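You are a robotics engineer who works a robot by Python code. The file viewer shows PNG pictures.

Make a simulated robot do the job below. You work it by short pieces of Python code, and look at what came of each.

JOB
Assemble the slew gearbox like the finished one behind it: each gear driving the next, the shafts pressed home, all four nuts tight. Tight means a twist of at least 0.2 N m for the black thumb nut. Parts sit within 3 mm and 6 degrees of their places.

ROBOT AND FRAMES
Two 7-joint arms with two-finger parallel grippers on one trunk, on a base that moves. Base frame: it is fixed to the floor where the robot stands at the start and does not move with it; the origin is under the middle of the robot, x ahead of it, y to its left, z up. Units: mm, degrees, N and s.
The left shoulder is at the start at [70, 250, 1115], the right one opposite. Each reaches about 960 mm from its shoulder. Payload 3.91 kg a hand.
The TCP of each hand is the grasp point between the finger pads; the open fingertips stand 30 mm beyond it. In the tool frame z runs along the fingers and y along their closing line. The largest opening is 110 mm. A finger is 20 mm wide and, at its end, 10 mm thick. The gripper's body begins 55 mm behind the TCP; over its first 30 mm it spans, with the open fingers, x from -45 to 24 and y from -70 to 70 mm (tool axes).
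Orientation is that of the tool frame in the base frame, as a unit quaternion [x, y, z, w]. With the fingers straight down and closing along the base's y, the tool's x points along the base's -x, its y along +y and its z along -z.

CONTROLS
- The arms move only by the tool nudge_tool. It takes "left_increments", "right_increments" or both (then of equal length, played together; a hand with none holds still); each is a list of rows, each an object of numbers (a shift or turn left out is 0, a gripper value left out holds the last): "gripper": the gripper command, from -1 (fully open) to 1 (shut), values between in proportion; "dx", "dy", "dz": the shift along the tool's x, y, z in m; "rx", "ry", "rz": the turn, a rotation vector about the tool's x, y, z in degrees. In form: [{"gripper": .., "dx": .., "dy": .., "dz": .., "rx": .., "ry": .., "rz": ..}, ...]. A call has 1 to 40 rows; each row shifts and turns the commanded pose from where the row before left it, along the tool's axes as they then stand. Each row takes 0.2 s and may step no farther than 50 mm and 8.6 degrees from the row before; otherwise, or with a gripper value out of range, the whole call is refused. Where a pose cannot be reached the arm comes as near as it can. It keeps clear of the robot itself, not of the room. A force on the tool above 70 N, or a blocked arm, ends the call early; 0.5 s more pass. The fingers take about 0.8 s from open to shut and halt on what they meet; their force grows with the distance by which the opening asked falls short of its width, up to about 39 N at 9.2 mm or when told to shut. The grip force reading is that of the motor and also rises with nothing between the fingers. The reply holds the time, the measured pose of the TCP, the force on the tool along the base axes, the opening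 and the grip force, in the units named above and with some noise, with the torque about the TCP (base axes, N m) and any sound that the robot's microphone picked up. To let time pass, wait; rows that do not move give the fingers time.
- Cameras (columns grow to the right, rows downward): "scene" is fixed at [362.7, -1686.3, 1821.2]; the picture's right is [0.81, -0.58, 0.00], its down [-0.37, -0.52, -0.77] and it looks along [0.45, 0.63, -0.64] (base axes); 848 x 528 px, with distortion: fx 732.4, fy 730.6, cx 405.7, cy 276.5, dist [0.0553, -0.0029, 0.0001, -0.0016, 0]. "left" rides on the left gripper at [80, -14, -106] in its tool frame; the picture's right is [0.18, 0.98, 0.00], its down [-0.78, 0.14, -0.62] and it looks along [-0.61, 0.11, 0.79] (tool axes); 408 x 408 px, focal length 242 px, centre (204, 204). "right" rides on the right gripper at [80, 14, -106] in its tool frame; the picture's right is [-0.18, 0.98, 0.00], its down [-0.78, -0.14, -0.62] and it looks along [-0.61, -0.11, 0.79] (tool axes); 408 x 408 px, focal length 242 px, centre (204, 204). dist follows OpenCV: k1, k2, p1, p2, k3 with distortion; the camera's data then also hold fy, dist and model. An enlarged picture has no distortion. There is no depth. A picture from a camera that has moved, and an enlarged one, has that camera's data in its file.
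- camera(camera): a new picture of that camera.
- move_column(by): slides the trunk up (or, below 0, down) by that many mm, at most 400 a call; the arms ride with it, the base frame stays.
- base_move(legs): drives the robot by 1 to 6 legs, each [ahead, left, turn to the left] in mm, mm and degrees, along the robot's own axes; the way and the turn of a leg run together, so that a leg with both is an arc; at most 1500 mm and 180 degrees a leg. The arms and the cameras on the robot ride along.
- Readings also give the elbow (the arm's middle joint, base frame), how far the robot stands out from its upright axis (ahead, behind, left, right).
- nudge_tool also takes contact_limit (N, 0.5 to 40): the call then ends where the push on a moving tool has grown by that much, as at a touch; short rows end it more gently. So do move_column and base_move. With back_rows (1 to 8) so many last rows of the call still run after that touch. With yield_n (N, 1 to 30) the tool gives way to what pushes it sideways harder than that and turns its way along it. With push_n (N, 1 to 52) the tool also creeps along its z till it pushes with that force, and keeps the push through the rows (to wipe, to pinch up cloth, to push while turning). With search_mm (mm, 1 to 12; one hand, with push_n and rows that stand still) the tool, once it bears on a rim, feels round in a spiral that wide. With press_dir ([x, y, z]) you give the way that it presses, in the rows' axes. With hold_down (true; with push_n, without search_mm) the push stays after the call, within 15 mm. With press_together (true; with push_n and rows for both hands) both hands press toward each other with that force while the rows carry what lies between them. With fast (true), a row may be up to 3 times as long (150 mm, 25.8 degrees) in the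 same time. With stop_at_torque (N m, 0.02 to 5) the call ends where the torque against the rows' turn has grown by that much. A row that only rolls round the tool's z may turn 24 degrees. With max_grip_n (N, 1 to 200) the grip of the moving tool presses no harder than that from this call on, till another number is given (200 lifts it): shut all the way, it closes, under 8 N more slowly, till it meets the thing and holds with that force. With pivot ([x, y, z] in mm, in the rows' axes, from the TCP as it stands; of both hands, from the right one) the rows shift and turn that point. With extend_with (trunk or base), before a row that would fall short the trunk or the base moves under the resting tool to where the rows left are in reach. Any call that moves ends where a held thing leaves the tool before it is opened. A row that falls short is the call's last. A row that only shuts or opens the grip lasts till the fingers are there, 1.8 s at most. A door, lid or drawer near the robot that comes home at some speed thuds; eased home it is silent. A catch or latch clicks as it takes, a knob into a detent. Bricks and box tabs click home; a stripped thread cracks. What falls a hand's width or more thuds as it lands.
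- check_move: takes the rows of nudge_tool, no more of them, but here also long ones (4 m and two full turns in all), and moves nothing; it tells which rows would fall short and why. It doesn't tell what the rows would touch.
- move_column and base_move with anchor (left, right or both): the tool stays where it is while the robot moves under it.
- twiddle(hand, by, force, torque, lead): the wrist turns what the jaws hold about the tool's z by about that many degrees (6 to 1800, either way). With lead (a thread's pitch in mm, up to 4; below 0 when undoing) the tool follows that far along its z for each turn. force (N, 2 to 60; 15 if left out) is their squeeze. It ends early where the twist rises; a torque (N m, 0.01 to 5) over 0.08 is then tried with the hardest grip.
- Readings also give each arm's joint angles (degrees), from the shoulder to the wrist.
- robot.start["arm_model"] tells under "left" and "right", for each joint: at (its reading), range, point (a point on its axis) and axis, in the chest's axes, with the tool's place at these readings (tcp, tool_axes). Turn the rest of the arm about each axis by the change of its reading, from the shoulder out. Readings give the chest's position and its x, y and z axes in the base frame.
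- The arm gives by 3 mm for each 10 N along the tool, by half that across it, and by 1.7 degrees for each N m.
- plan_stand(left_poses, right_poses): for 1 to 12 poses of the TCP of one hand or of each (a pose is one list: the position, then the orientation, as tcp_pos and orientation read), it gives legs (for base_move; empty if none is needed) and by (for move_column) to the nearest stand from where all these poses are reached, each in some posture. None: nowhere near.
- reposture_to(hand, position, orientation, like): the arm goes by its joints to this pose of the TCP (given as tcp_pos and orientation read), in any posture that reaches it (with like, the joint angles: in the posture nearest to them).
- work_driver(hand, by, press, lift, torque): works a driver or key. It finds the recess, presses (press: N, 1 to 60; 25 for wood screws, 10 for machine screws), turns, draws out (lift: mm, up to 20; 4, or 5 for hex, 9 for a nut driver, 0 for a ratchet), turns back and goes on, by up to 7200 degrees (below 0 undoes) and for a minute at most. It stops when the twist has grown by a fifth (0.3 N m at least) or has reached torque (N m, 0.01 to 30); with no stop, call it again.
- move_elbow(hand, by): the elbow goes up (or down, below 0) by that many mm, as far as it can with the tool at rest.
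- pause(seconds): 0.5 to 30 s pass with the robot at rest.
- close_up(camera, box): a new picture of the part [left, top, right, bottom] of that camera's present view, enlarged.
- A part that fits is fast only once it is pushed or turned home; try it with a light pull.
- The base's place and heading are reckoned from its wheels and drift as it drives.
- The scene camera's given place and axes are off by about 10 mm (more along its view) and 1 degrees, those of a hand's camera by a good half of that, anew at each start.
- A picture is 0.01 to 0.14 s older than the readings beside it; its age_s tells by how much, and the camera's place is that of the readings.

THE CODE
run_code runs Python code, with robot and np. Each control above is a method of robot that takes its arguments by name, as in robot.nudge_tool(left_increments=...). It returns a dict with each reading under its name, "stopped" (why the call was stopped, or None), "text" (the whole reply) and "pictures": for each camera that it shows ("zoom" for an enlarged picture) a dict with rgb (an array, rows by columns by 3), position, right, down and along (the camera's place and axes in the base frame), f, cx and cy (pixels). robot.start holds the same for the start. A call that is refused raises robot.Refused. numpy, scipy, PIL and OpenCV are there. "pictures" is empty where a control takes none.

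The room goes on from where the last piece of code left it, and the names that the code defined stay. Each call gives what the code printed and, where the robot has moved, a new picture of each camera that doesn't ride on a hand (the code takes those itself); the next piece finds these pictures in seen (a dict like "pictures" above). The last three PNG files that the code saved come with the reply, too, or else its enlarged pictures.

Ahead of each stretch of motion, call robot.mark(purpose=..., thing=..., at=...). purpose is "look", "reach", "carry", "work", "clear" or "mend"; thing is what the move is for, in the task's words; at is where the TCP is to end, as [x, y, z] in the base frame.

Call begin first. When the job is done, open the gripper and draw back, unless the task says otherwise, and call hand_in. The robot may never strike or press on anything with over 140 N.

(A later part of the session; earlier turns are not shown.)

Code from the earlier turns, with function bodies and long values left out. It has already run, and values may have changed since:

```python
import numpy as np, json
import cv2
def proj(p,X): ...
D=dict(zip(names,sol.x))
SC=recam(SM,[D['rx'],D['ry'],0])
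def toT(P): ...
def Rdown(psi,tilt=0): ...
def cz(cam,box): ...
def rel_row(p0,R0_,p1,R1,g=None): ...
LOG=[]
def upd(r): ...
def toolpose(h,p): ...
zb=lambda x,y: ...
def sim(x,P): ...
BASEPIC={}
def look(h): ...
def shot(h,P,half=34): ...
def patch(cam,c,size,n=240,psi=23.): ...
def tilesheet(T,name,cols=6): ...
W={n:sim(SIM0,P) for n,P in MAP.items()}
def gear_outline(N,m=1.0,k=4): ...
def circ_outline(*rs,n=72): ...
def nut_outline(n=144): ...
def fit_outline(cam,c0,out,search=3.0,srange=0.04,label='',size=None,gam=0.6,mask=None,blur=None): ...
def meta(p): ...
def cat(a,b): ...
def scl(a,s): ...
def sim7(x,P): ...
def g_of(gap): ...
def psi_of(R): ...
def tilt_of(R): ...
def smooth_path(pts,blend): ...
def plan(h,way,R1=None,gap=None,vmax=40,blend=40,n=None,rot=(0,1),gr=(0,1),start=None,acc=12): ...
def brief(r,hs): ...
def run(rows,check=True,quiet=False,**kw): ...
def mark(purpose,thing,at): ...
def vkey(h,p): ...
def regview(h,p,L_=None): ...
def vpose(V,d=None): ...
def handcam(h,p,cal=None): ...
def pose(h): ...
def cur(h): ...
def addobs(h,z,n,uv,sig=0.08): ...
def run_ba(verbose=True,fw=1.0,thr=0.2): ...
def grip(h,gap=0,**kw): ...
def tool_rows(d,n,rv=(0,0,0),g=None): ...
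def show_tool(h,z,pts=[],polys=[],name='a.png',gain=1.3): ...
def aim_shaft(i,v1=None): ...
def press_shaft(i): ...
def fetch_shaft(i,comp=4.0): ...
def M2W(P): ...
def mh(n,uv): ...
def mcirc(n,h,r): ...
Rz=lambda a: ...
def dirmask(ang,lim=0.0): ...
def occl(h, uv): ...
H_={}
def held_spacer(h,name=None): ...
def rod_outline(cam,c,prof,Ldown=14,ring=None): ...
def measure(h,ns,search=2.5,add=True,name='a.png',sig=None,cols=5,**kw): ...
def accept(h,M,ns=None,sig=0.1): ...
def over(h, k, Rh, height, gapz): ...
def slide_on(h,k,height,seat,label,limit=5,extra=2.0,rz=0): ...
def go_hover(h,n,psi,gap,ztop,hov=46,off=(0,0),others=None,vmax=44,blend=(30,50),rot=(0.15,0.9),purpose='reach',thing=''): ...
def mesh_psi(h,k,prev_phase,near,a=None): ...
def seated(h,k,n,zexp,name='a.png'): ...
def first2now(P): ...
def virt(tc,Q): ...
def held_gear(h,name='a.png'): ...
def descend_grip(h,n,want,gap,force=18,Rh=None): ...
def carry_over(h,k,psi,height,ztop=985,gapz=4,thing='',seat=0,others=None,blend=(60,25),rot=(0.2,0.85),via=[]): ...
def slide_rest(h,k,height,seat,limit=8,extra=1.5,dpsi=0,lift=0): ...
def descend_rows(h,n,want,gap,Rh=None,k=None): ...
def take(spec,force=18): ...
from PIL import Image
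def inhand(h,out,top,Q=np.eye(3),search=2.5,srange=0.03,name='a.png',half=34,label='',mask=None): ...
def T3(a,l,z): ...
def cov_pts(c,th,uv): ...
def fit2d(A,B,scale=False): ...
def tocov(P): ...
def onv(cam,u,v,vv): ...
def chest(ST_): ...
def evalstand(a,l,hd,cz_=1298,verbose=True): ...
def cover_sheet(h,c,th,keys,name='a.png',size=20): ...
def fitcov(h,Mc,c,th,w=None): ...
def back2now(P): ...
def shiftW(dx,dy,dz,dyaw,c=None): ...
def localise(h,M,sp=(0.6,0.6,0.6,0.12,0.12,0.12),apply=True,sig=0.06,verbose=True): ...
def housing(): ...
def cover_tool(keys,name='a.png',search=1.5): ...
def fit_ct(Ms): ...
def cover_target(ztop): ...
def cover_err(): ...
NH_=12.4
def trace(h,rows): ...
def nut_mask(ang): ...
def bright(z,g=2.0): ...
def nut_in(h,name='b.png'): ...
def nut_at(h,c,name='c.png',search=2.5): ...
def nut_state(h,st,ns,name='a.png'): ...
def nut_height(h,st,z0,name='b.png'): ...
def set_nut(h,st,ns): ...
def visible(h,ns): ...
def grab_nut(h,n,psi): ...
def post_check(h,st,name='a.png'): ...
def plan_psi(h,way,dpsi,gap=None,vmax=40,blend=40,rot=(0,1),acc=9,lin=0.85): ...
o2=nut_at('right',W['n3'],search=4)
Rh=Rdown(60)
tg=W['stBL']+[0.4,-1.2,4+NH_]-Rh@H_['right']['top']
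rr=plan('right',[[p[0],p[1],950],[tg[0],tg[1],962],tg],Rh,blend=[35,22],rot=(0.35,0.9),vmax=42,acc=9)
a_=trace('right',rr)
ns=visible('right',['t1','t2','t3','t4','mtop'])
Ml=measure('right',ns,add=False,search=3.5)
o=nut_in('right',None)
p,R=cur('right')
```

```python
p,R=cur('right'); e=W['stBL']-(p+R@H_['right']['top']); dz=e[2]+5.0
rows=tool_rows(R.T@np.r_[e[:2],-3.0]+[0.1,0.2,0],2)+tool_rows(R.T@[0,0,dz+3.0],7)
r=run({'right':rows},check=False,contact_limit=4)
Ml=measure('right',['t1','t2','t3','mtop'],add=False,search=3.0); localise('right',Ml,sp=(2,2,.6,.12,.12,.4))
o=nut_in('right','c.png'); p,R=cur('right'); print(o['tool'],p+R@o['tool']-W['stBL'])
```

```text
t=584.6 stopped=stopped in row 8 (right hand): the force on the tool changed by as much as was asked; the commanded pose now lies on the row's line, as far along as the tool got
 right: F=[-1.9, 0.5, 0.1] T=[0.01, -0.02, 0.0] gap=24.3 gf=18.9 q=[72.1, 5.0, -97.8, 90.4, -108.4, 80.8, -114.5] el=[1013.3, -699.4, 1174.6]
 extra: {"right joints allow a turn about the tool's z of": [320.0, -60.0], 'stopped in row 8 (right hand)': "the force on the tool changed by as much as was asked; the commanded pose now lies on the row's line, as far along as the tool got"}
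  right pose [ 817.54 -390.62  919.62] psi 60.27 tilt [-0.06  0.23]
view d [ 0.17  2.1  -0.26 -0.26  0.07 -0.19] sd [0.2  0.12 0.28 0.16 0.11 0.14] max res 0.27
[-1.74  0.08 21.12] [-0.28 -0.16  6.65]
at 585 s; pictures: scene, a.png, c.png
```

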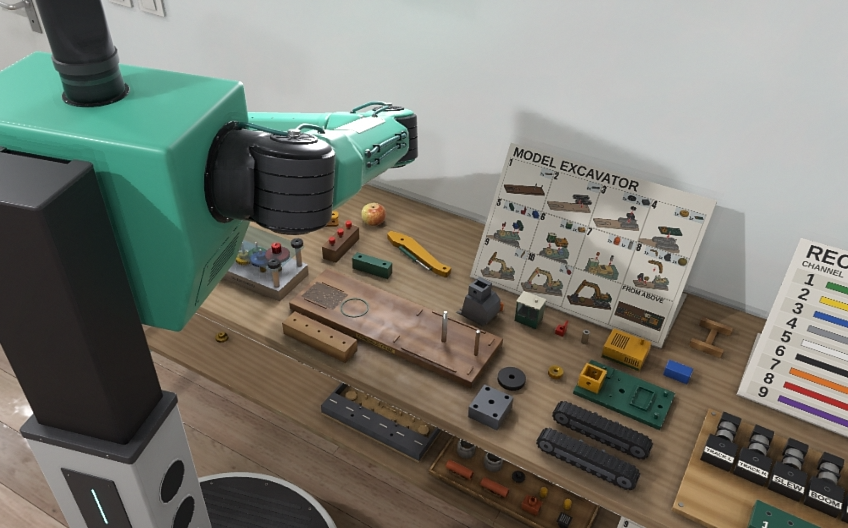

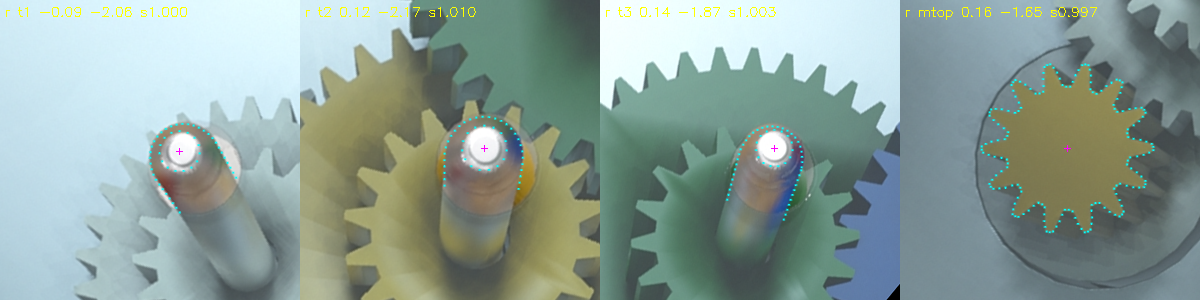

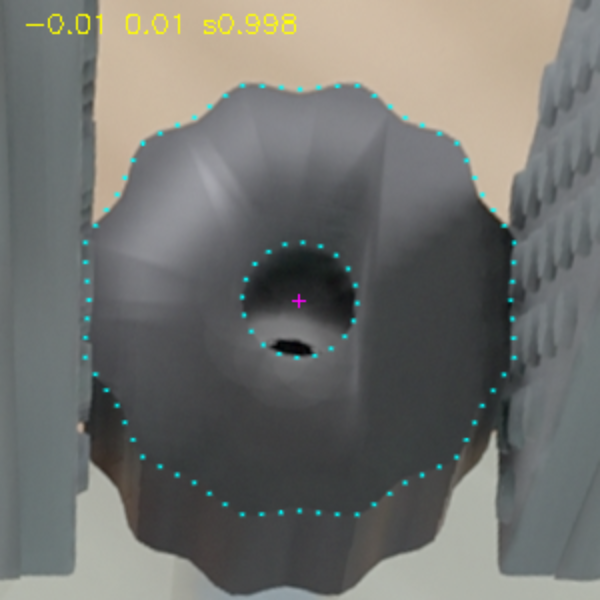

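```python
mark('work','black thumb nut',cur('right')[0]-[0,0,4.3])
r=run({'right':tool_rows([0,0,0.6],10,rv=(0,0,210))},check=False,pivot=[-1.6,0.05,0],stop_at_torque=0.15)
assert not r['stopped']
rows=[dict(gripper=g_of(38)),dict(gripper=g_of(38),dx=-0.0016)]+tool_rows([0,0,0],9,rv=(0,0,-210))
r=run({'right':rows},check=False)
Ml=measure('right',['t1','t2','t3','mtop'],add=False,search=3.0); localise('right',Ml,sp=(2,2,.6,.12,.12,.4))
zt,o=nut_height('right','stBL',897.5); p,R=cur('right'); print(R.T@(np.r_[W['stBL'][:2],zt]-p))
```

```text
t=587.3 stopped=None
 right: F=[1.5, 1.9, 0.1] T=[0.01, -0.01, 0.06] gap=24.3 gf=18.8 q=[51.1, 3.1, -73.3, 89.7, -130.2, 100.6, 84.2] el=[955.7, -731.3, 1053.2]
 extra: {"right joints allow a turn about the tool's z of": [110.0, -270.0]}
  right pose [ 820.8  -388.26  919.37] psi -149.91 tilt [0.22 0.23]
t=590.2 stopped=None
 right: F=[-0.5, -0.1, 0.6] T=[-0.02, 0.03, 0.02] gap=37.4 gf=0.1 q=[73.4, 4.5, -99.5, 89.8, -106.9, 79.3, -114.6] el=[1016.3, -699.2, 1184.9]
 extra: {"right joints allow a turn about the tool's z of": [320.0, -60.0]}
  right pose [ 818.26 -388.27  918.35] psi 60.36 tilt [-0.19  0.07]
view d [-1.14  1.35  0.29 -0.32  0.05 -0.24] sd [0.19 0.12 0.3  0.16 0.11 0.13] max res 0.29
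nut top z 897.47 side [-0.21  0.17] phase 15.1
[-1.01 -1.39 21.17]
at 590 s; pictures: scene, a.png, b.png
```

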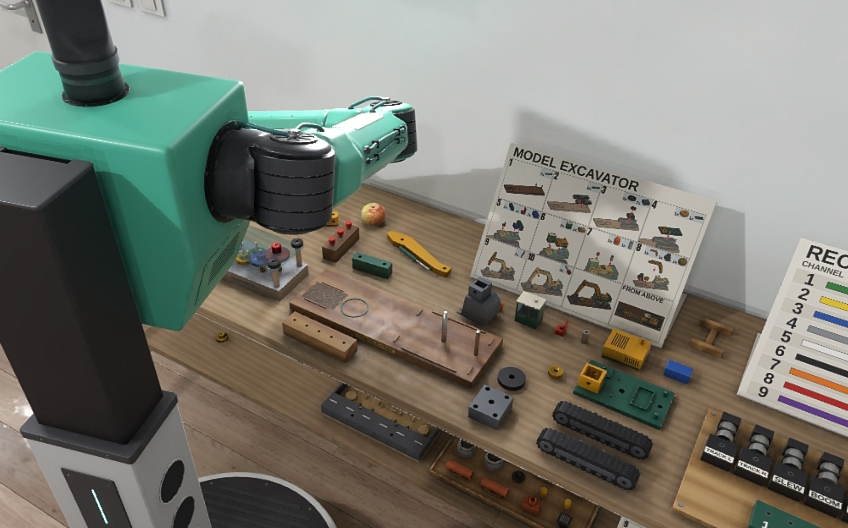

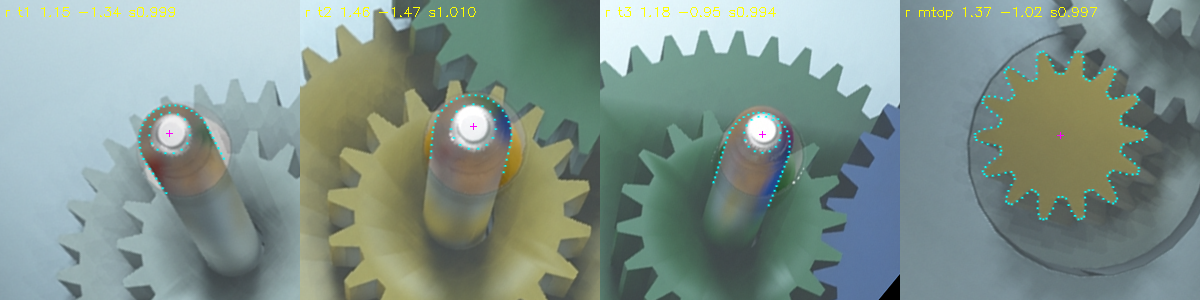

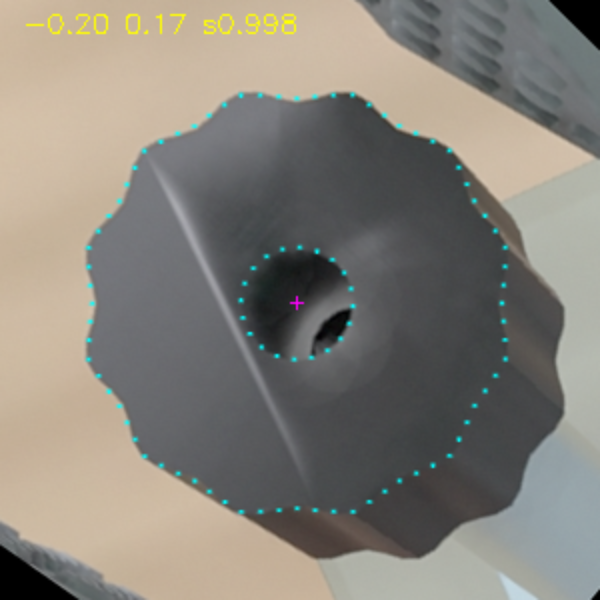

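```python
r=upd(robot.twiddle(hand='right',by=1800,force=20,torque=0.32,lead=1.0)); print(brief(r,['right']))
look('right'); print(cur('right')[0],psi_of(cur('right')[1]))
Image.fromarray(BASEPIC['right']['rgb']).resize((816,816),Image.LANCZOS).save('c.png')
ns=visible('right',['t1','t2','t3','t4','mtop']); print(ns)
if ns: Ml=measure('right',ns,add=False,search=3.5); localise('right',Ml,sp=(2,2,.6,.12,.12,.4))
zt,o=nut_height('right','stBL',894)
```

```text
t=649.2 stopped=None
 right: F=[0.1, 0.8, 0.1] T=[-0.02, -0.01, -0.01] gap=38.5 gf=0.1 q=[48.6, 2.1, -70.7, 89.3, -133.0, 102.8, 172.6] el=[943.0, -733.2, 1041.2]
 extra: {'left_mean force': [0.03, -0.11, 0.04], 'right_mean force': [-0.05, 0.48, 0.03], 'fingers rolled': 1200.0, 'strokes': 7}
[ 818.75 -389.13  915.81] 119.982988416923
['t1', 't2', 't3', 'mtop']
view d [-0.39  1.99 -0.24 -0.34  0.05 -0.23] sd [0.21 0.11 0.28 0.16 0.11 0.12] max res 0.2
nut top z 893.56 side [-0.11 -0.04] phase 14.7
at 649 s; pictures: scene, c.png, a.png, b.png
```

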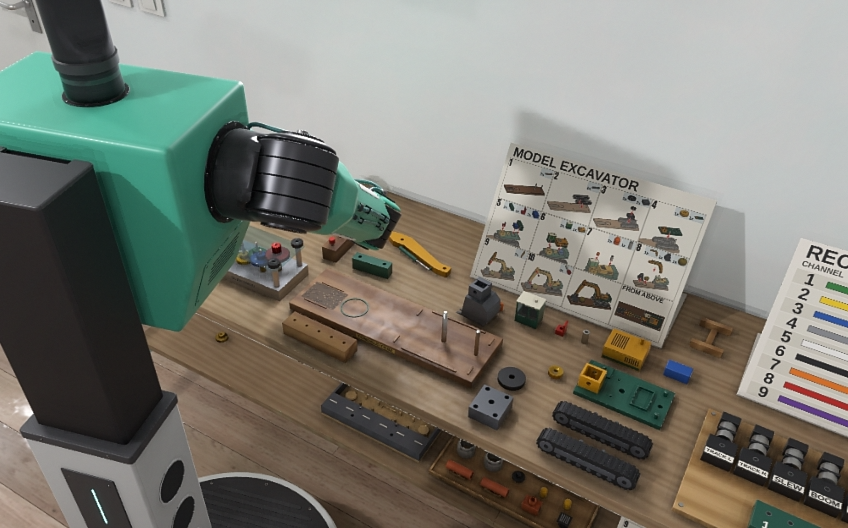

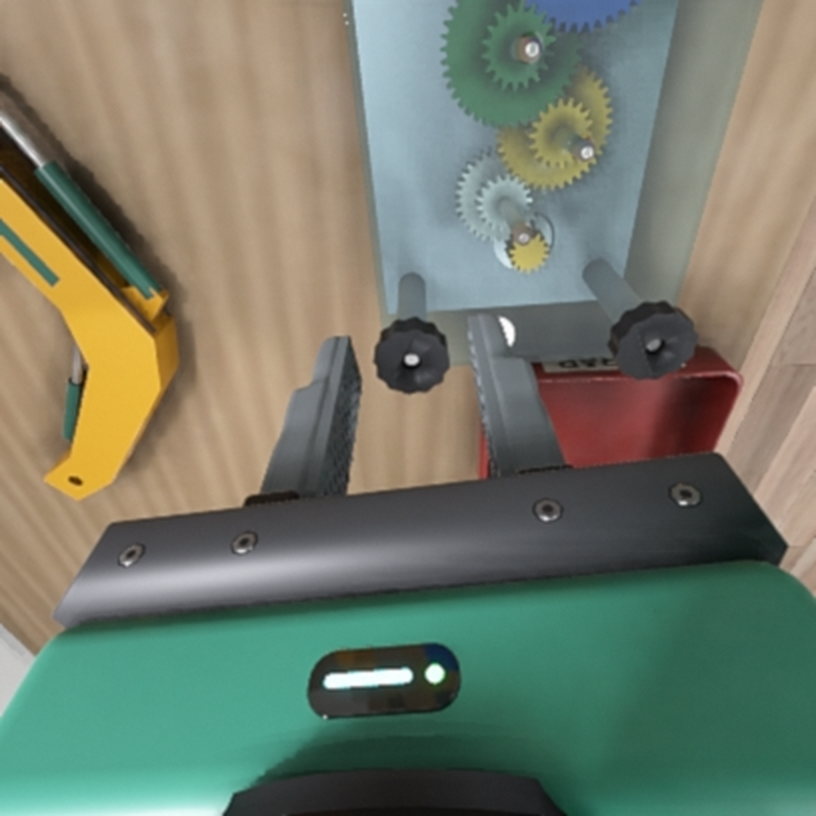

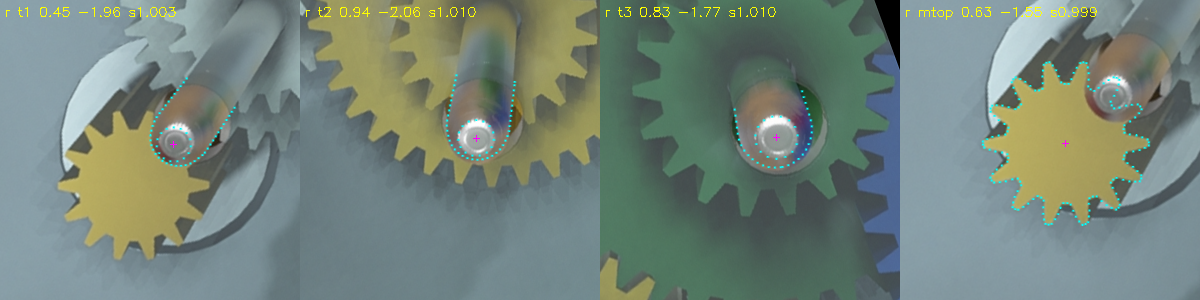

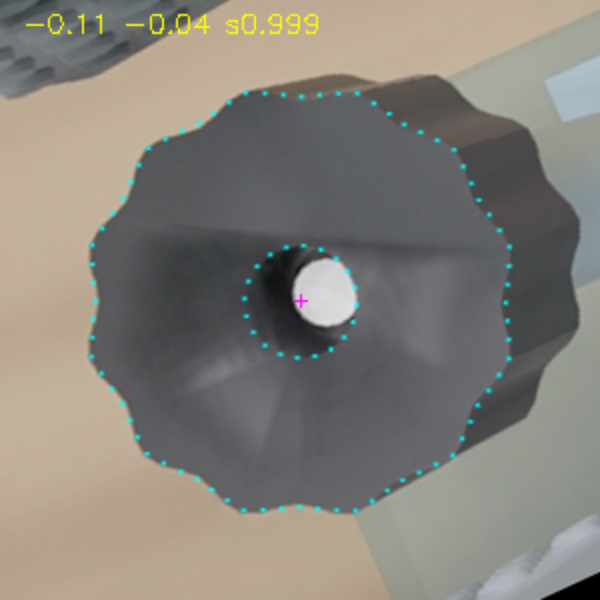

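```python
r=run({'right':tool_rows([0,0,0],9,rv=(0,0,-210))})
r=upd(robot.twiddle(hand='right',by=540,force=20,torque=0.32,lead=1.0)); print(brief(r,['right']))
look('right'); print(cur('right')[0],psi_of(cur('right')[1]))
Image.fromarray(BASEPIC['right']['rgb']).resize((816,816),Image.LANCZOS).save('c.png')
ns=visible('right',['t1','t2','t3','t4','mtop']); print(ns)
if ns: Ml=measure('right',ns,add=False,search=3.5); localise('right',Ml,sp=(2,2,.6,.12,.12,.4))
zt,o=nut_height('right','stBL',894)
```

```text
t=651.5 stopped=None
 right: F=[0.3, -0.1, 0.1] T=[0.01, 0.03, 0.0] gap=38.5 gf=0.1 q=[72.5, 4.4, -98.7, 89.4, -107.8, 80.5, -24.6] el=[1010.8, -699.7, 1177.7]
 extra: {"right joints allow a turn about the tool's z of": [230.0, -150.0]}
  right pose [ 819.   -388.93  916.87] psi -29.96 tilt [ 0.2 -0.2]
t=679.8 stopped=the twist at the wrist rose to the torque asked for
 right: F=[-0.1, -0.3, -0.5] T=[0.01, 0.01, 0.02] gap=39.0 gf=0.1 q=[54.8, 3.9, -77.6, 89.5, -125.9, 97.9, 144.8] el=[968.5, -727.3, 1075.9]
 extra: {'left_mean force': [0.14, -0.22, -0.11], 'right_mean force': [-0.52, -0.06, 0.18], 'fingers rolled': 351.0, 'strokes': 4}
[ 820.16 -389.08  918.57] 152.1348798983469
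['t2', 't3', 't4']
view d [-1.39  2.12 -0.06  0.07  0.06  0.08] sd [0.36 0.14 0.36 0.12 0.12 0.17] max res 0.32
nut top z 894.87 side [-0.3 -0.4] phase 17.8
at 680 s; pictures: scene, c.png, a.png, b.png
```

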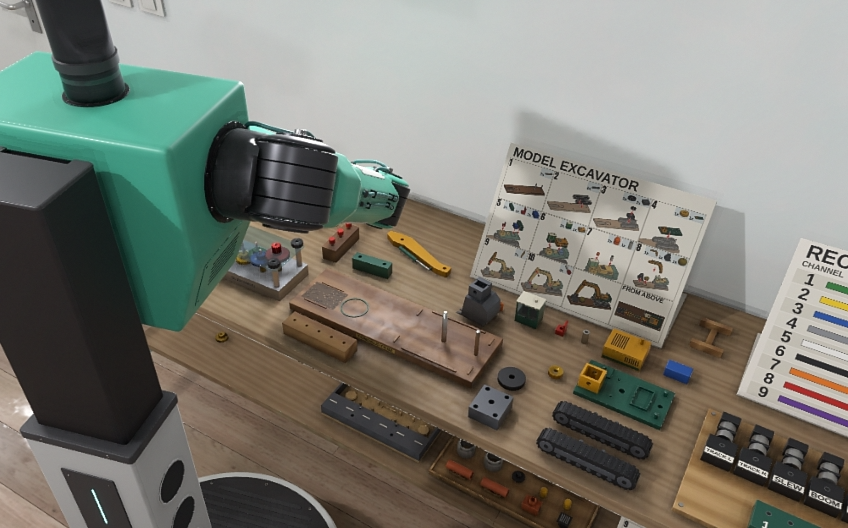

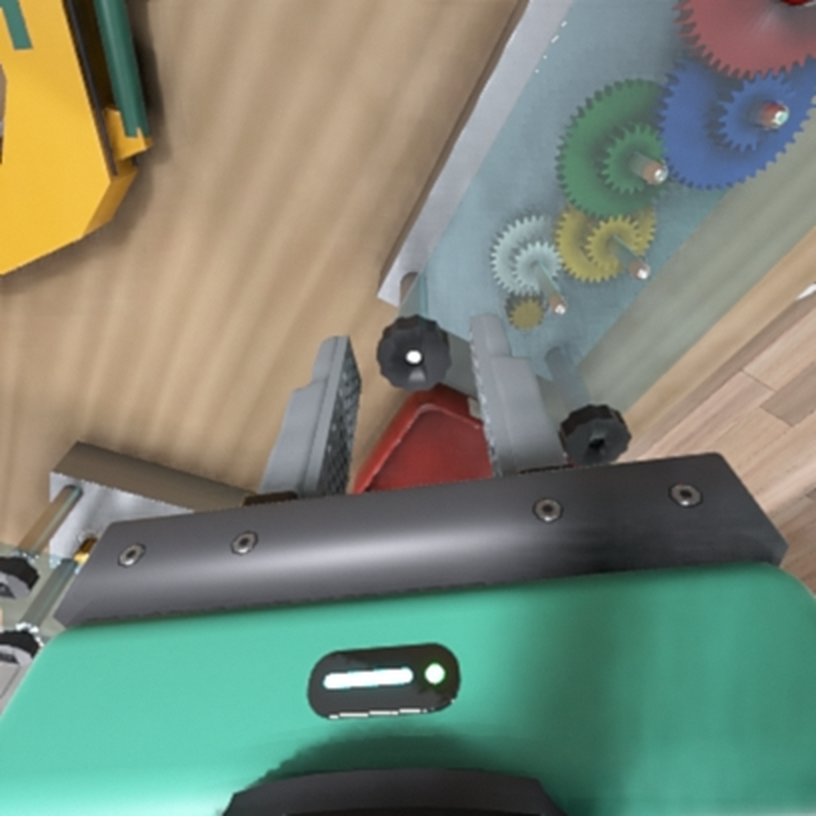

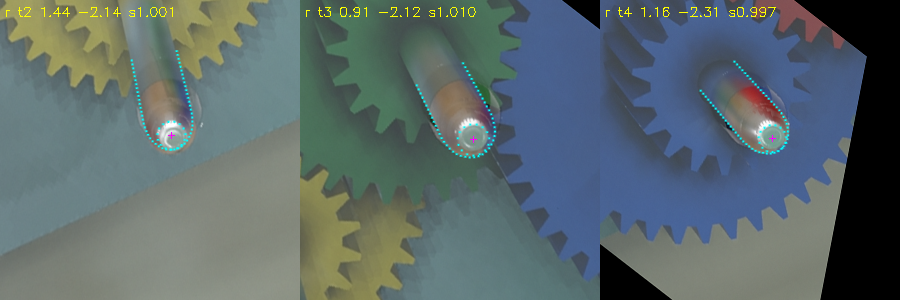

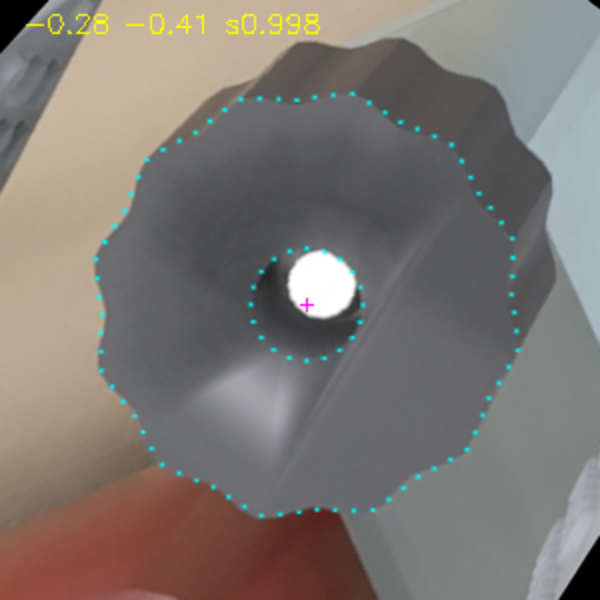

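```python
print([ (l.get('t'),l.get('heard')) for l in LOG if l.get('heard')])
p,R=pose('right'); END=T3(460,-860,1040); ps0=psi_of(R)-360
P=smooth_path([p,np.r_[p[:2],1000],END],45); s=np.r_[0,np.cumsum(np.linalg.norm(np.diff(P,axis=0),axis=1))]
N=15; k=np.arange(N); v=np.minimum(np.minimum(k+1,N-k),4.); u=np.cumsum(v)/v.sum(); w=np.minimum(np.minimum(k+0.3,N-k)/2.5,1); uu=np.cumsum(w)/w.sum()
Ps=np.stack([np.interp(u*s[-1],s,P[:,i]) for i in range(3)],1); rr=[]; pp,RR=p,Rdown(ps0)
for i in range(N):
    R1=Rdown(ps0+(15-ps0)*uu[i]); row=rel_row(pp,RR,Ps[i],R1,g_of(38+(80-38)*np.clip((u[i]-0.2)/0.6,0,1))); row.pop('rx'); row.pop('ry'); rr.append(row); pp,RR=Ps[i],R1
print([round(x['rz']) for x in rr],np.c_[[toT(q) for q in Ps],Ps[:,2]].round().tolist())
mark('clear','black thumb nut',END)
r=run({'right':rr})
Image.fromarray(BASEPIC['right']['rgb']).resize((816,816),Image.LANCZOS).save('c.png')
```

```text
[(33.9, 'snap'), (47.6, 'snap'), (48.8, 'pop'), (50.0, 'snap'), (61.5, 'snap'), (73.0, 'snap'), (84.5, 'snap')]
[-2, -9, -16, -17, -17, -17, -17, -17, -17, -17, -17, -17, -17, -14, -7] [[602.0, -676.0, 925.0], [602.0, -676.0, 937.0], [602.0, -676.0, 956.0], [599.0, -680.0, 981.0], [589.0, -693.0, 1000.0], [575.0, -712.0, 1008.0], [559.0, -732.0, 1012.0], [544.0, -752.0, 1016.0], [529.0, -771.0, 1021.0], [513.0, -791.0, 1025.0], [498.0, -811.0, 1029.0], [483.0, -830.0, 1034.0], [471.0, -845.0, 1037.0], [464.0, -855.0, 1039.0], [460.0, -860.0, 1040.0]]
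Traceback (most recent call last):
  File "code156", line 10, in <module>
    r=run({'right':rr})
  File "code30", line 47, in run
    r=upd(robot.nudge_tool(**{h+'_increments':v[i:i+40] for h,v in rows.items()},**kw))
          ~~~~~~~~~~~~~~~~^^^^^^^^^^^^^^^^^^^^^^^^^^^^^^^^^^^^^^^^^^^^^^^^^^^^^^^^^^^^
Refused: row 2 steps farther than a row can; nothing moved
at 680 s; pictures: scene
```

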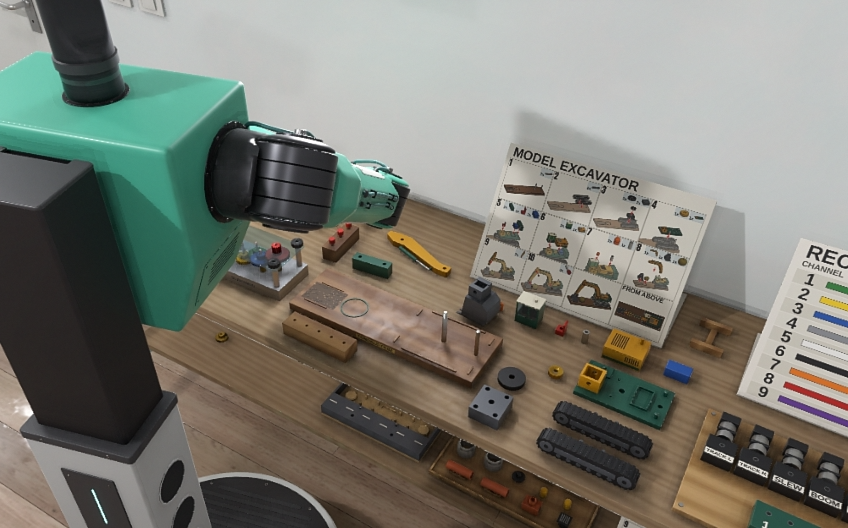

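```python
p,R=pose('right')
rr=plan_psi('right',[np.r_[p[:2],1000],END],15-(psi_of(R)-360),blend=45,rot=(0,1),vmax=30,acc=10)
for i,row in enumerate(rr): row['gripper']=g_of(39+(80-39)*np.clip((i-5)/12,0,1))
print(len(rr))
mark('clear','black thumb nut',END)
r=run({'right':rr})
Image.fromarray(BASEPIC['right']['rgb']).resize((816,816),Image.LANCZOS).save('c.png')
cam=handcam('right',BASEPIC['right']); uv=proj(cam,np.array([W[n] for n in('stFL','stBL','stBR','stFR')]+[W['h3']])); print(uv)
```

```text
29
t=686.4 stopped=None
 right: F=[0.0, 0.3, 0.1] T=[0.01, -0.01, 0.0] gap=80.1 gf=0.2 q=[79.4, 22.3, -95.4, 137.4, -103.9, 91.0, -41.4] el=[1079.5, -800.3, 1229.7]
 extra: {"right joints allow a turn about the tool's z of": [220.0, -130.0]}
  right pose [ 759.95 -613.14 1038.41] psi 14.61 tilt [0.22 0.09]
[[385.3  119.61]
 [379.08 179.21]
 [251.75 212.06]
 [237.42 164.63]
 [295.54 152.75]]
at 686 s; pictures: scene, c.png
```

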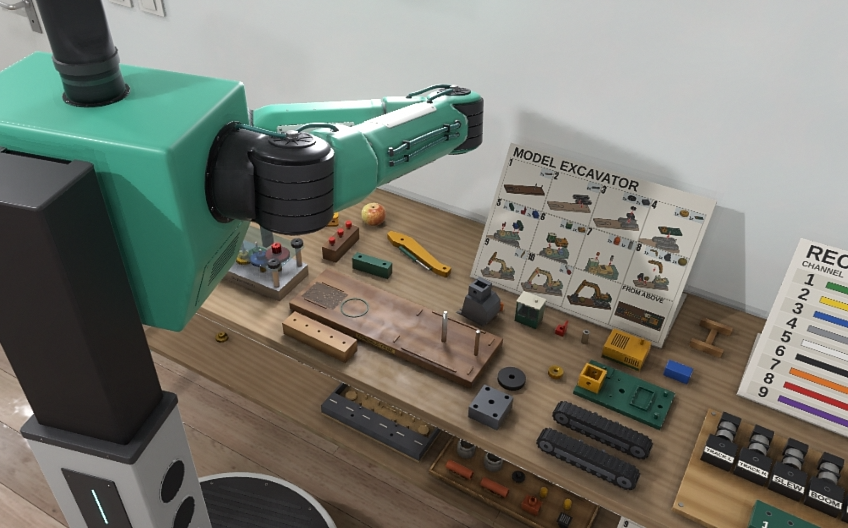

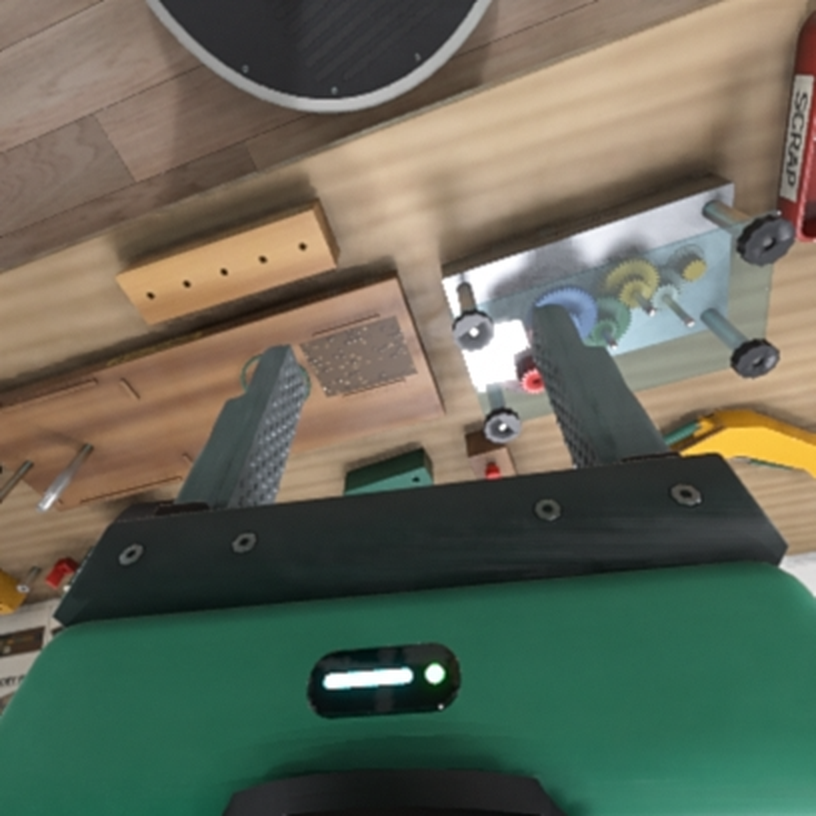

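```python
z=cz('scene',[215,222,335,302]); a=np.asarray(z['rgb'])
zr=cz('right',[215,75,405,265]); b=np.rot90(np.asarray(zr['rgb']),2)
pl_=look('left'); 
Image.fromarray(np.hstack([cv2.resize(a,(int(a.shape[1]*700/a.shape[0]),700),interpolation=cv2.INTER_CUBIC),cv2.resize(np.ascontiguousarray(b),(700,700),interpolation=cv2.INTER_CUBIC)])).save('a.png')
p0=robot.start['pictures']['scene']; sc=robot.camera(camera='scene')['pictures']['scene']
Image.fromarray(np.vstack([cv2.resize(np.asarray(x['rgb'])[130:528,200:848],None,fx=2,fy=2,interpolation=cv2.INTER_CUBIC) for x in(p0,sc)])).save('b.png')
mc=M2W(np.array([D['mx'],D['my'],840])); uv=proj(SC,np.array([D['mx'],D['my'],840])).astype(int)
m=np.asarray(SC['rgb'])[uv[1]-330:uv[1]+330,max(uv[0]-380,0):uv[0]+380]
Image.fromarray(np.hstack([cv2.resize(m,(int(m.shape[1]*816/m.shape[0]),816)),cv2.resize(pl_['rgb'],(816,816),interpolation=cv2.INTER_CUBIC)])).save('c.png')
```

```text
at 686 s; pictures: a.png, b.png, c.png
```

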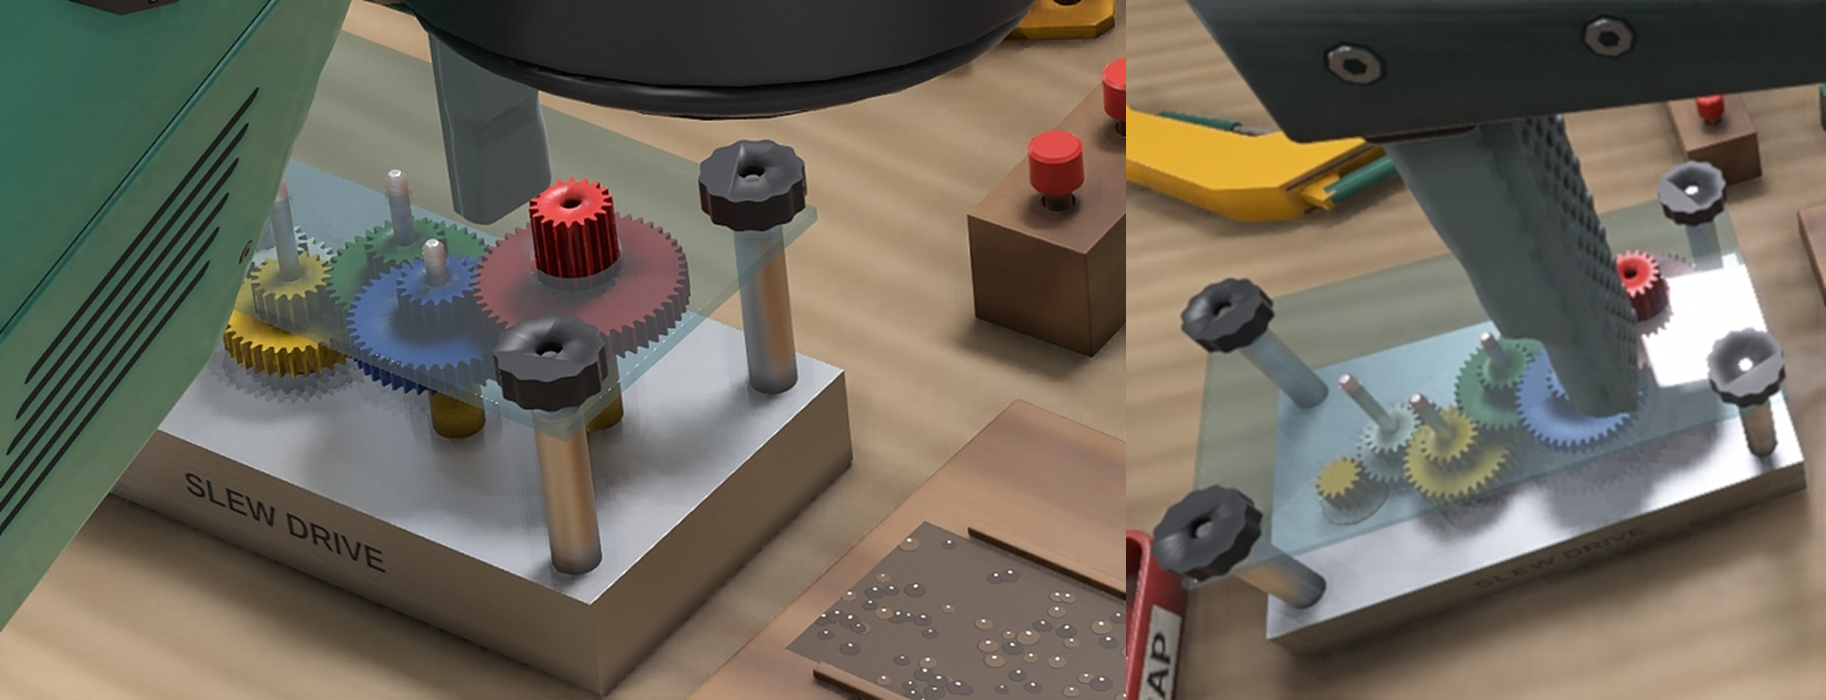

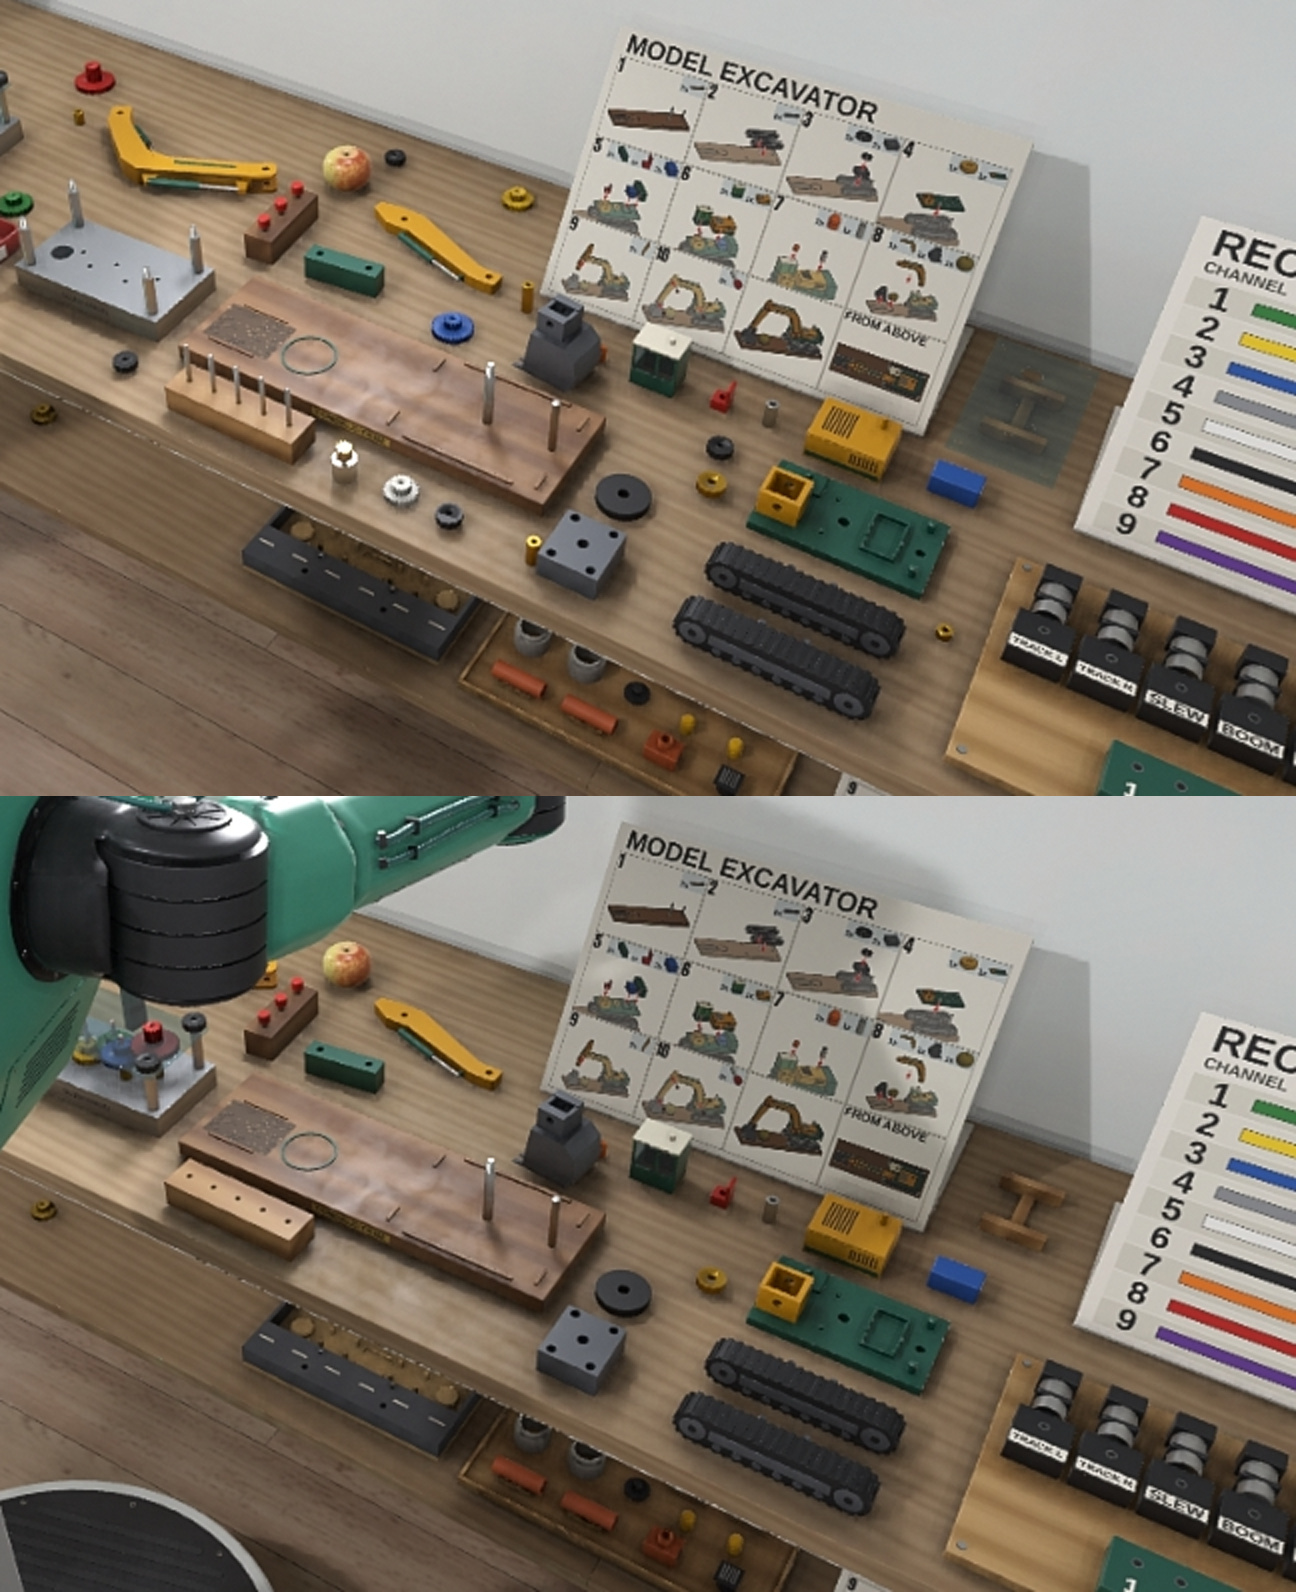

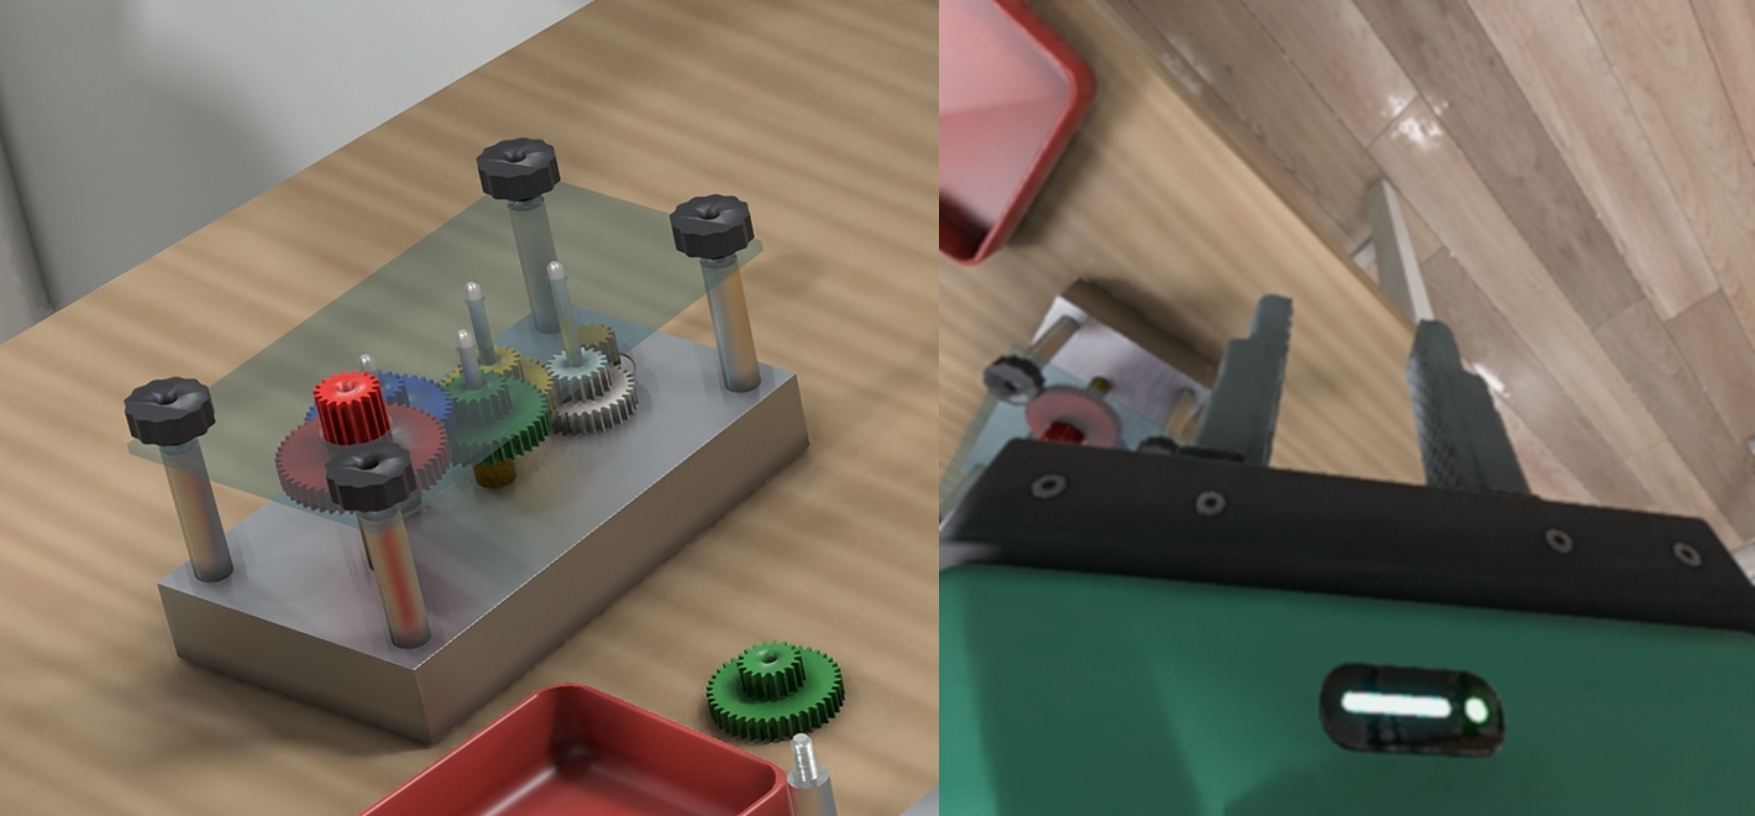

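Request:
hand_in()

```text
Handed in.
```

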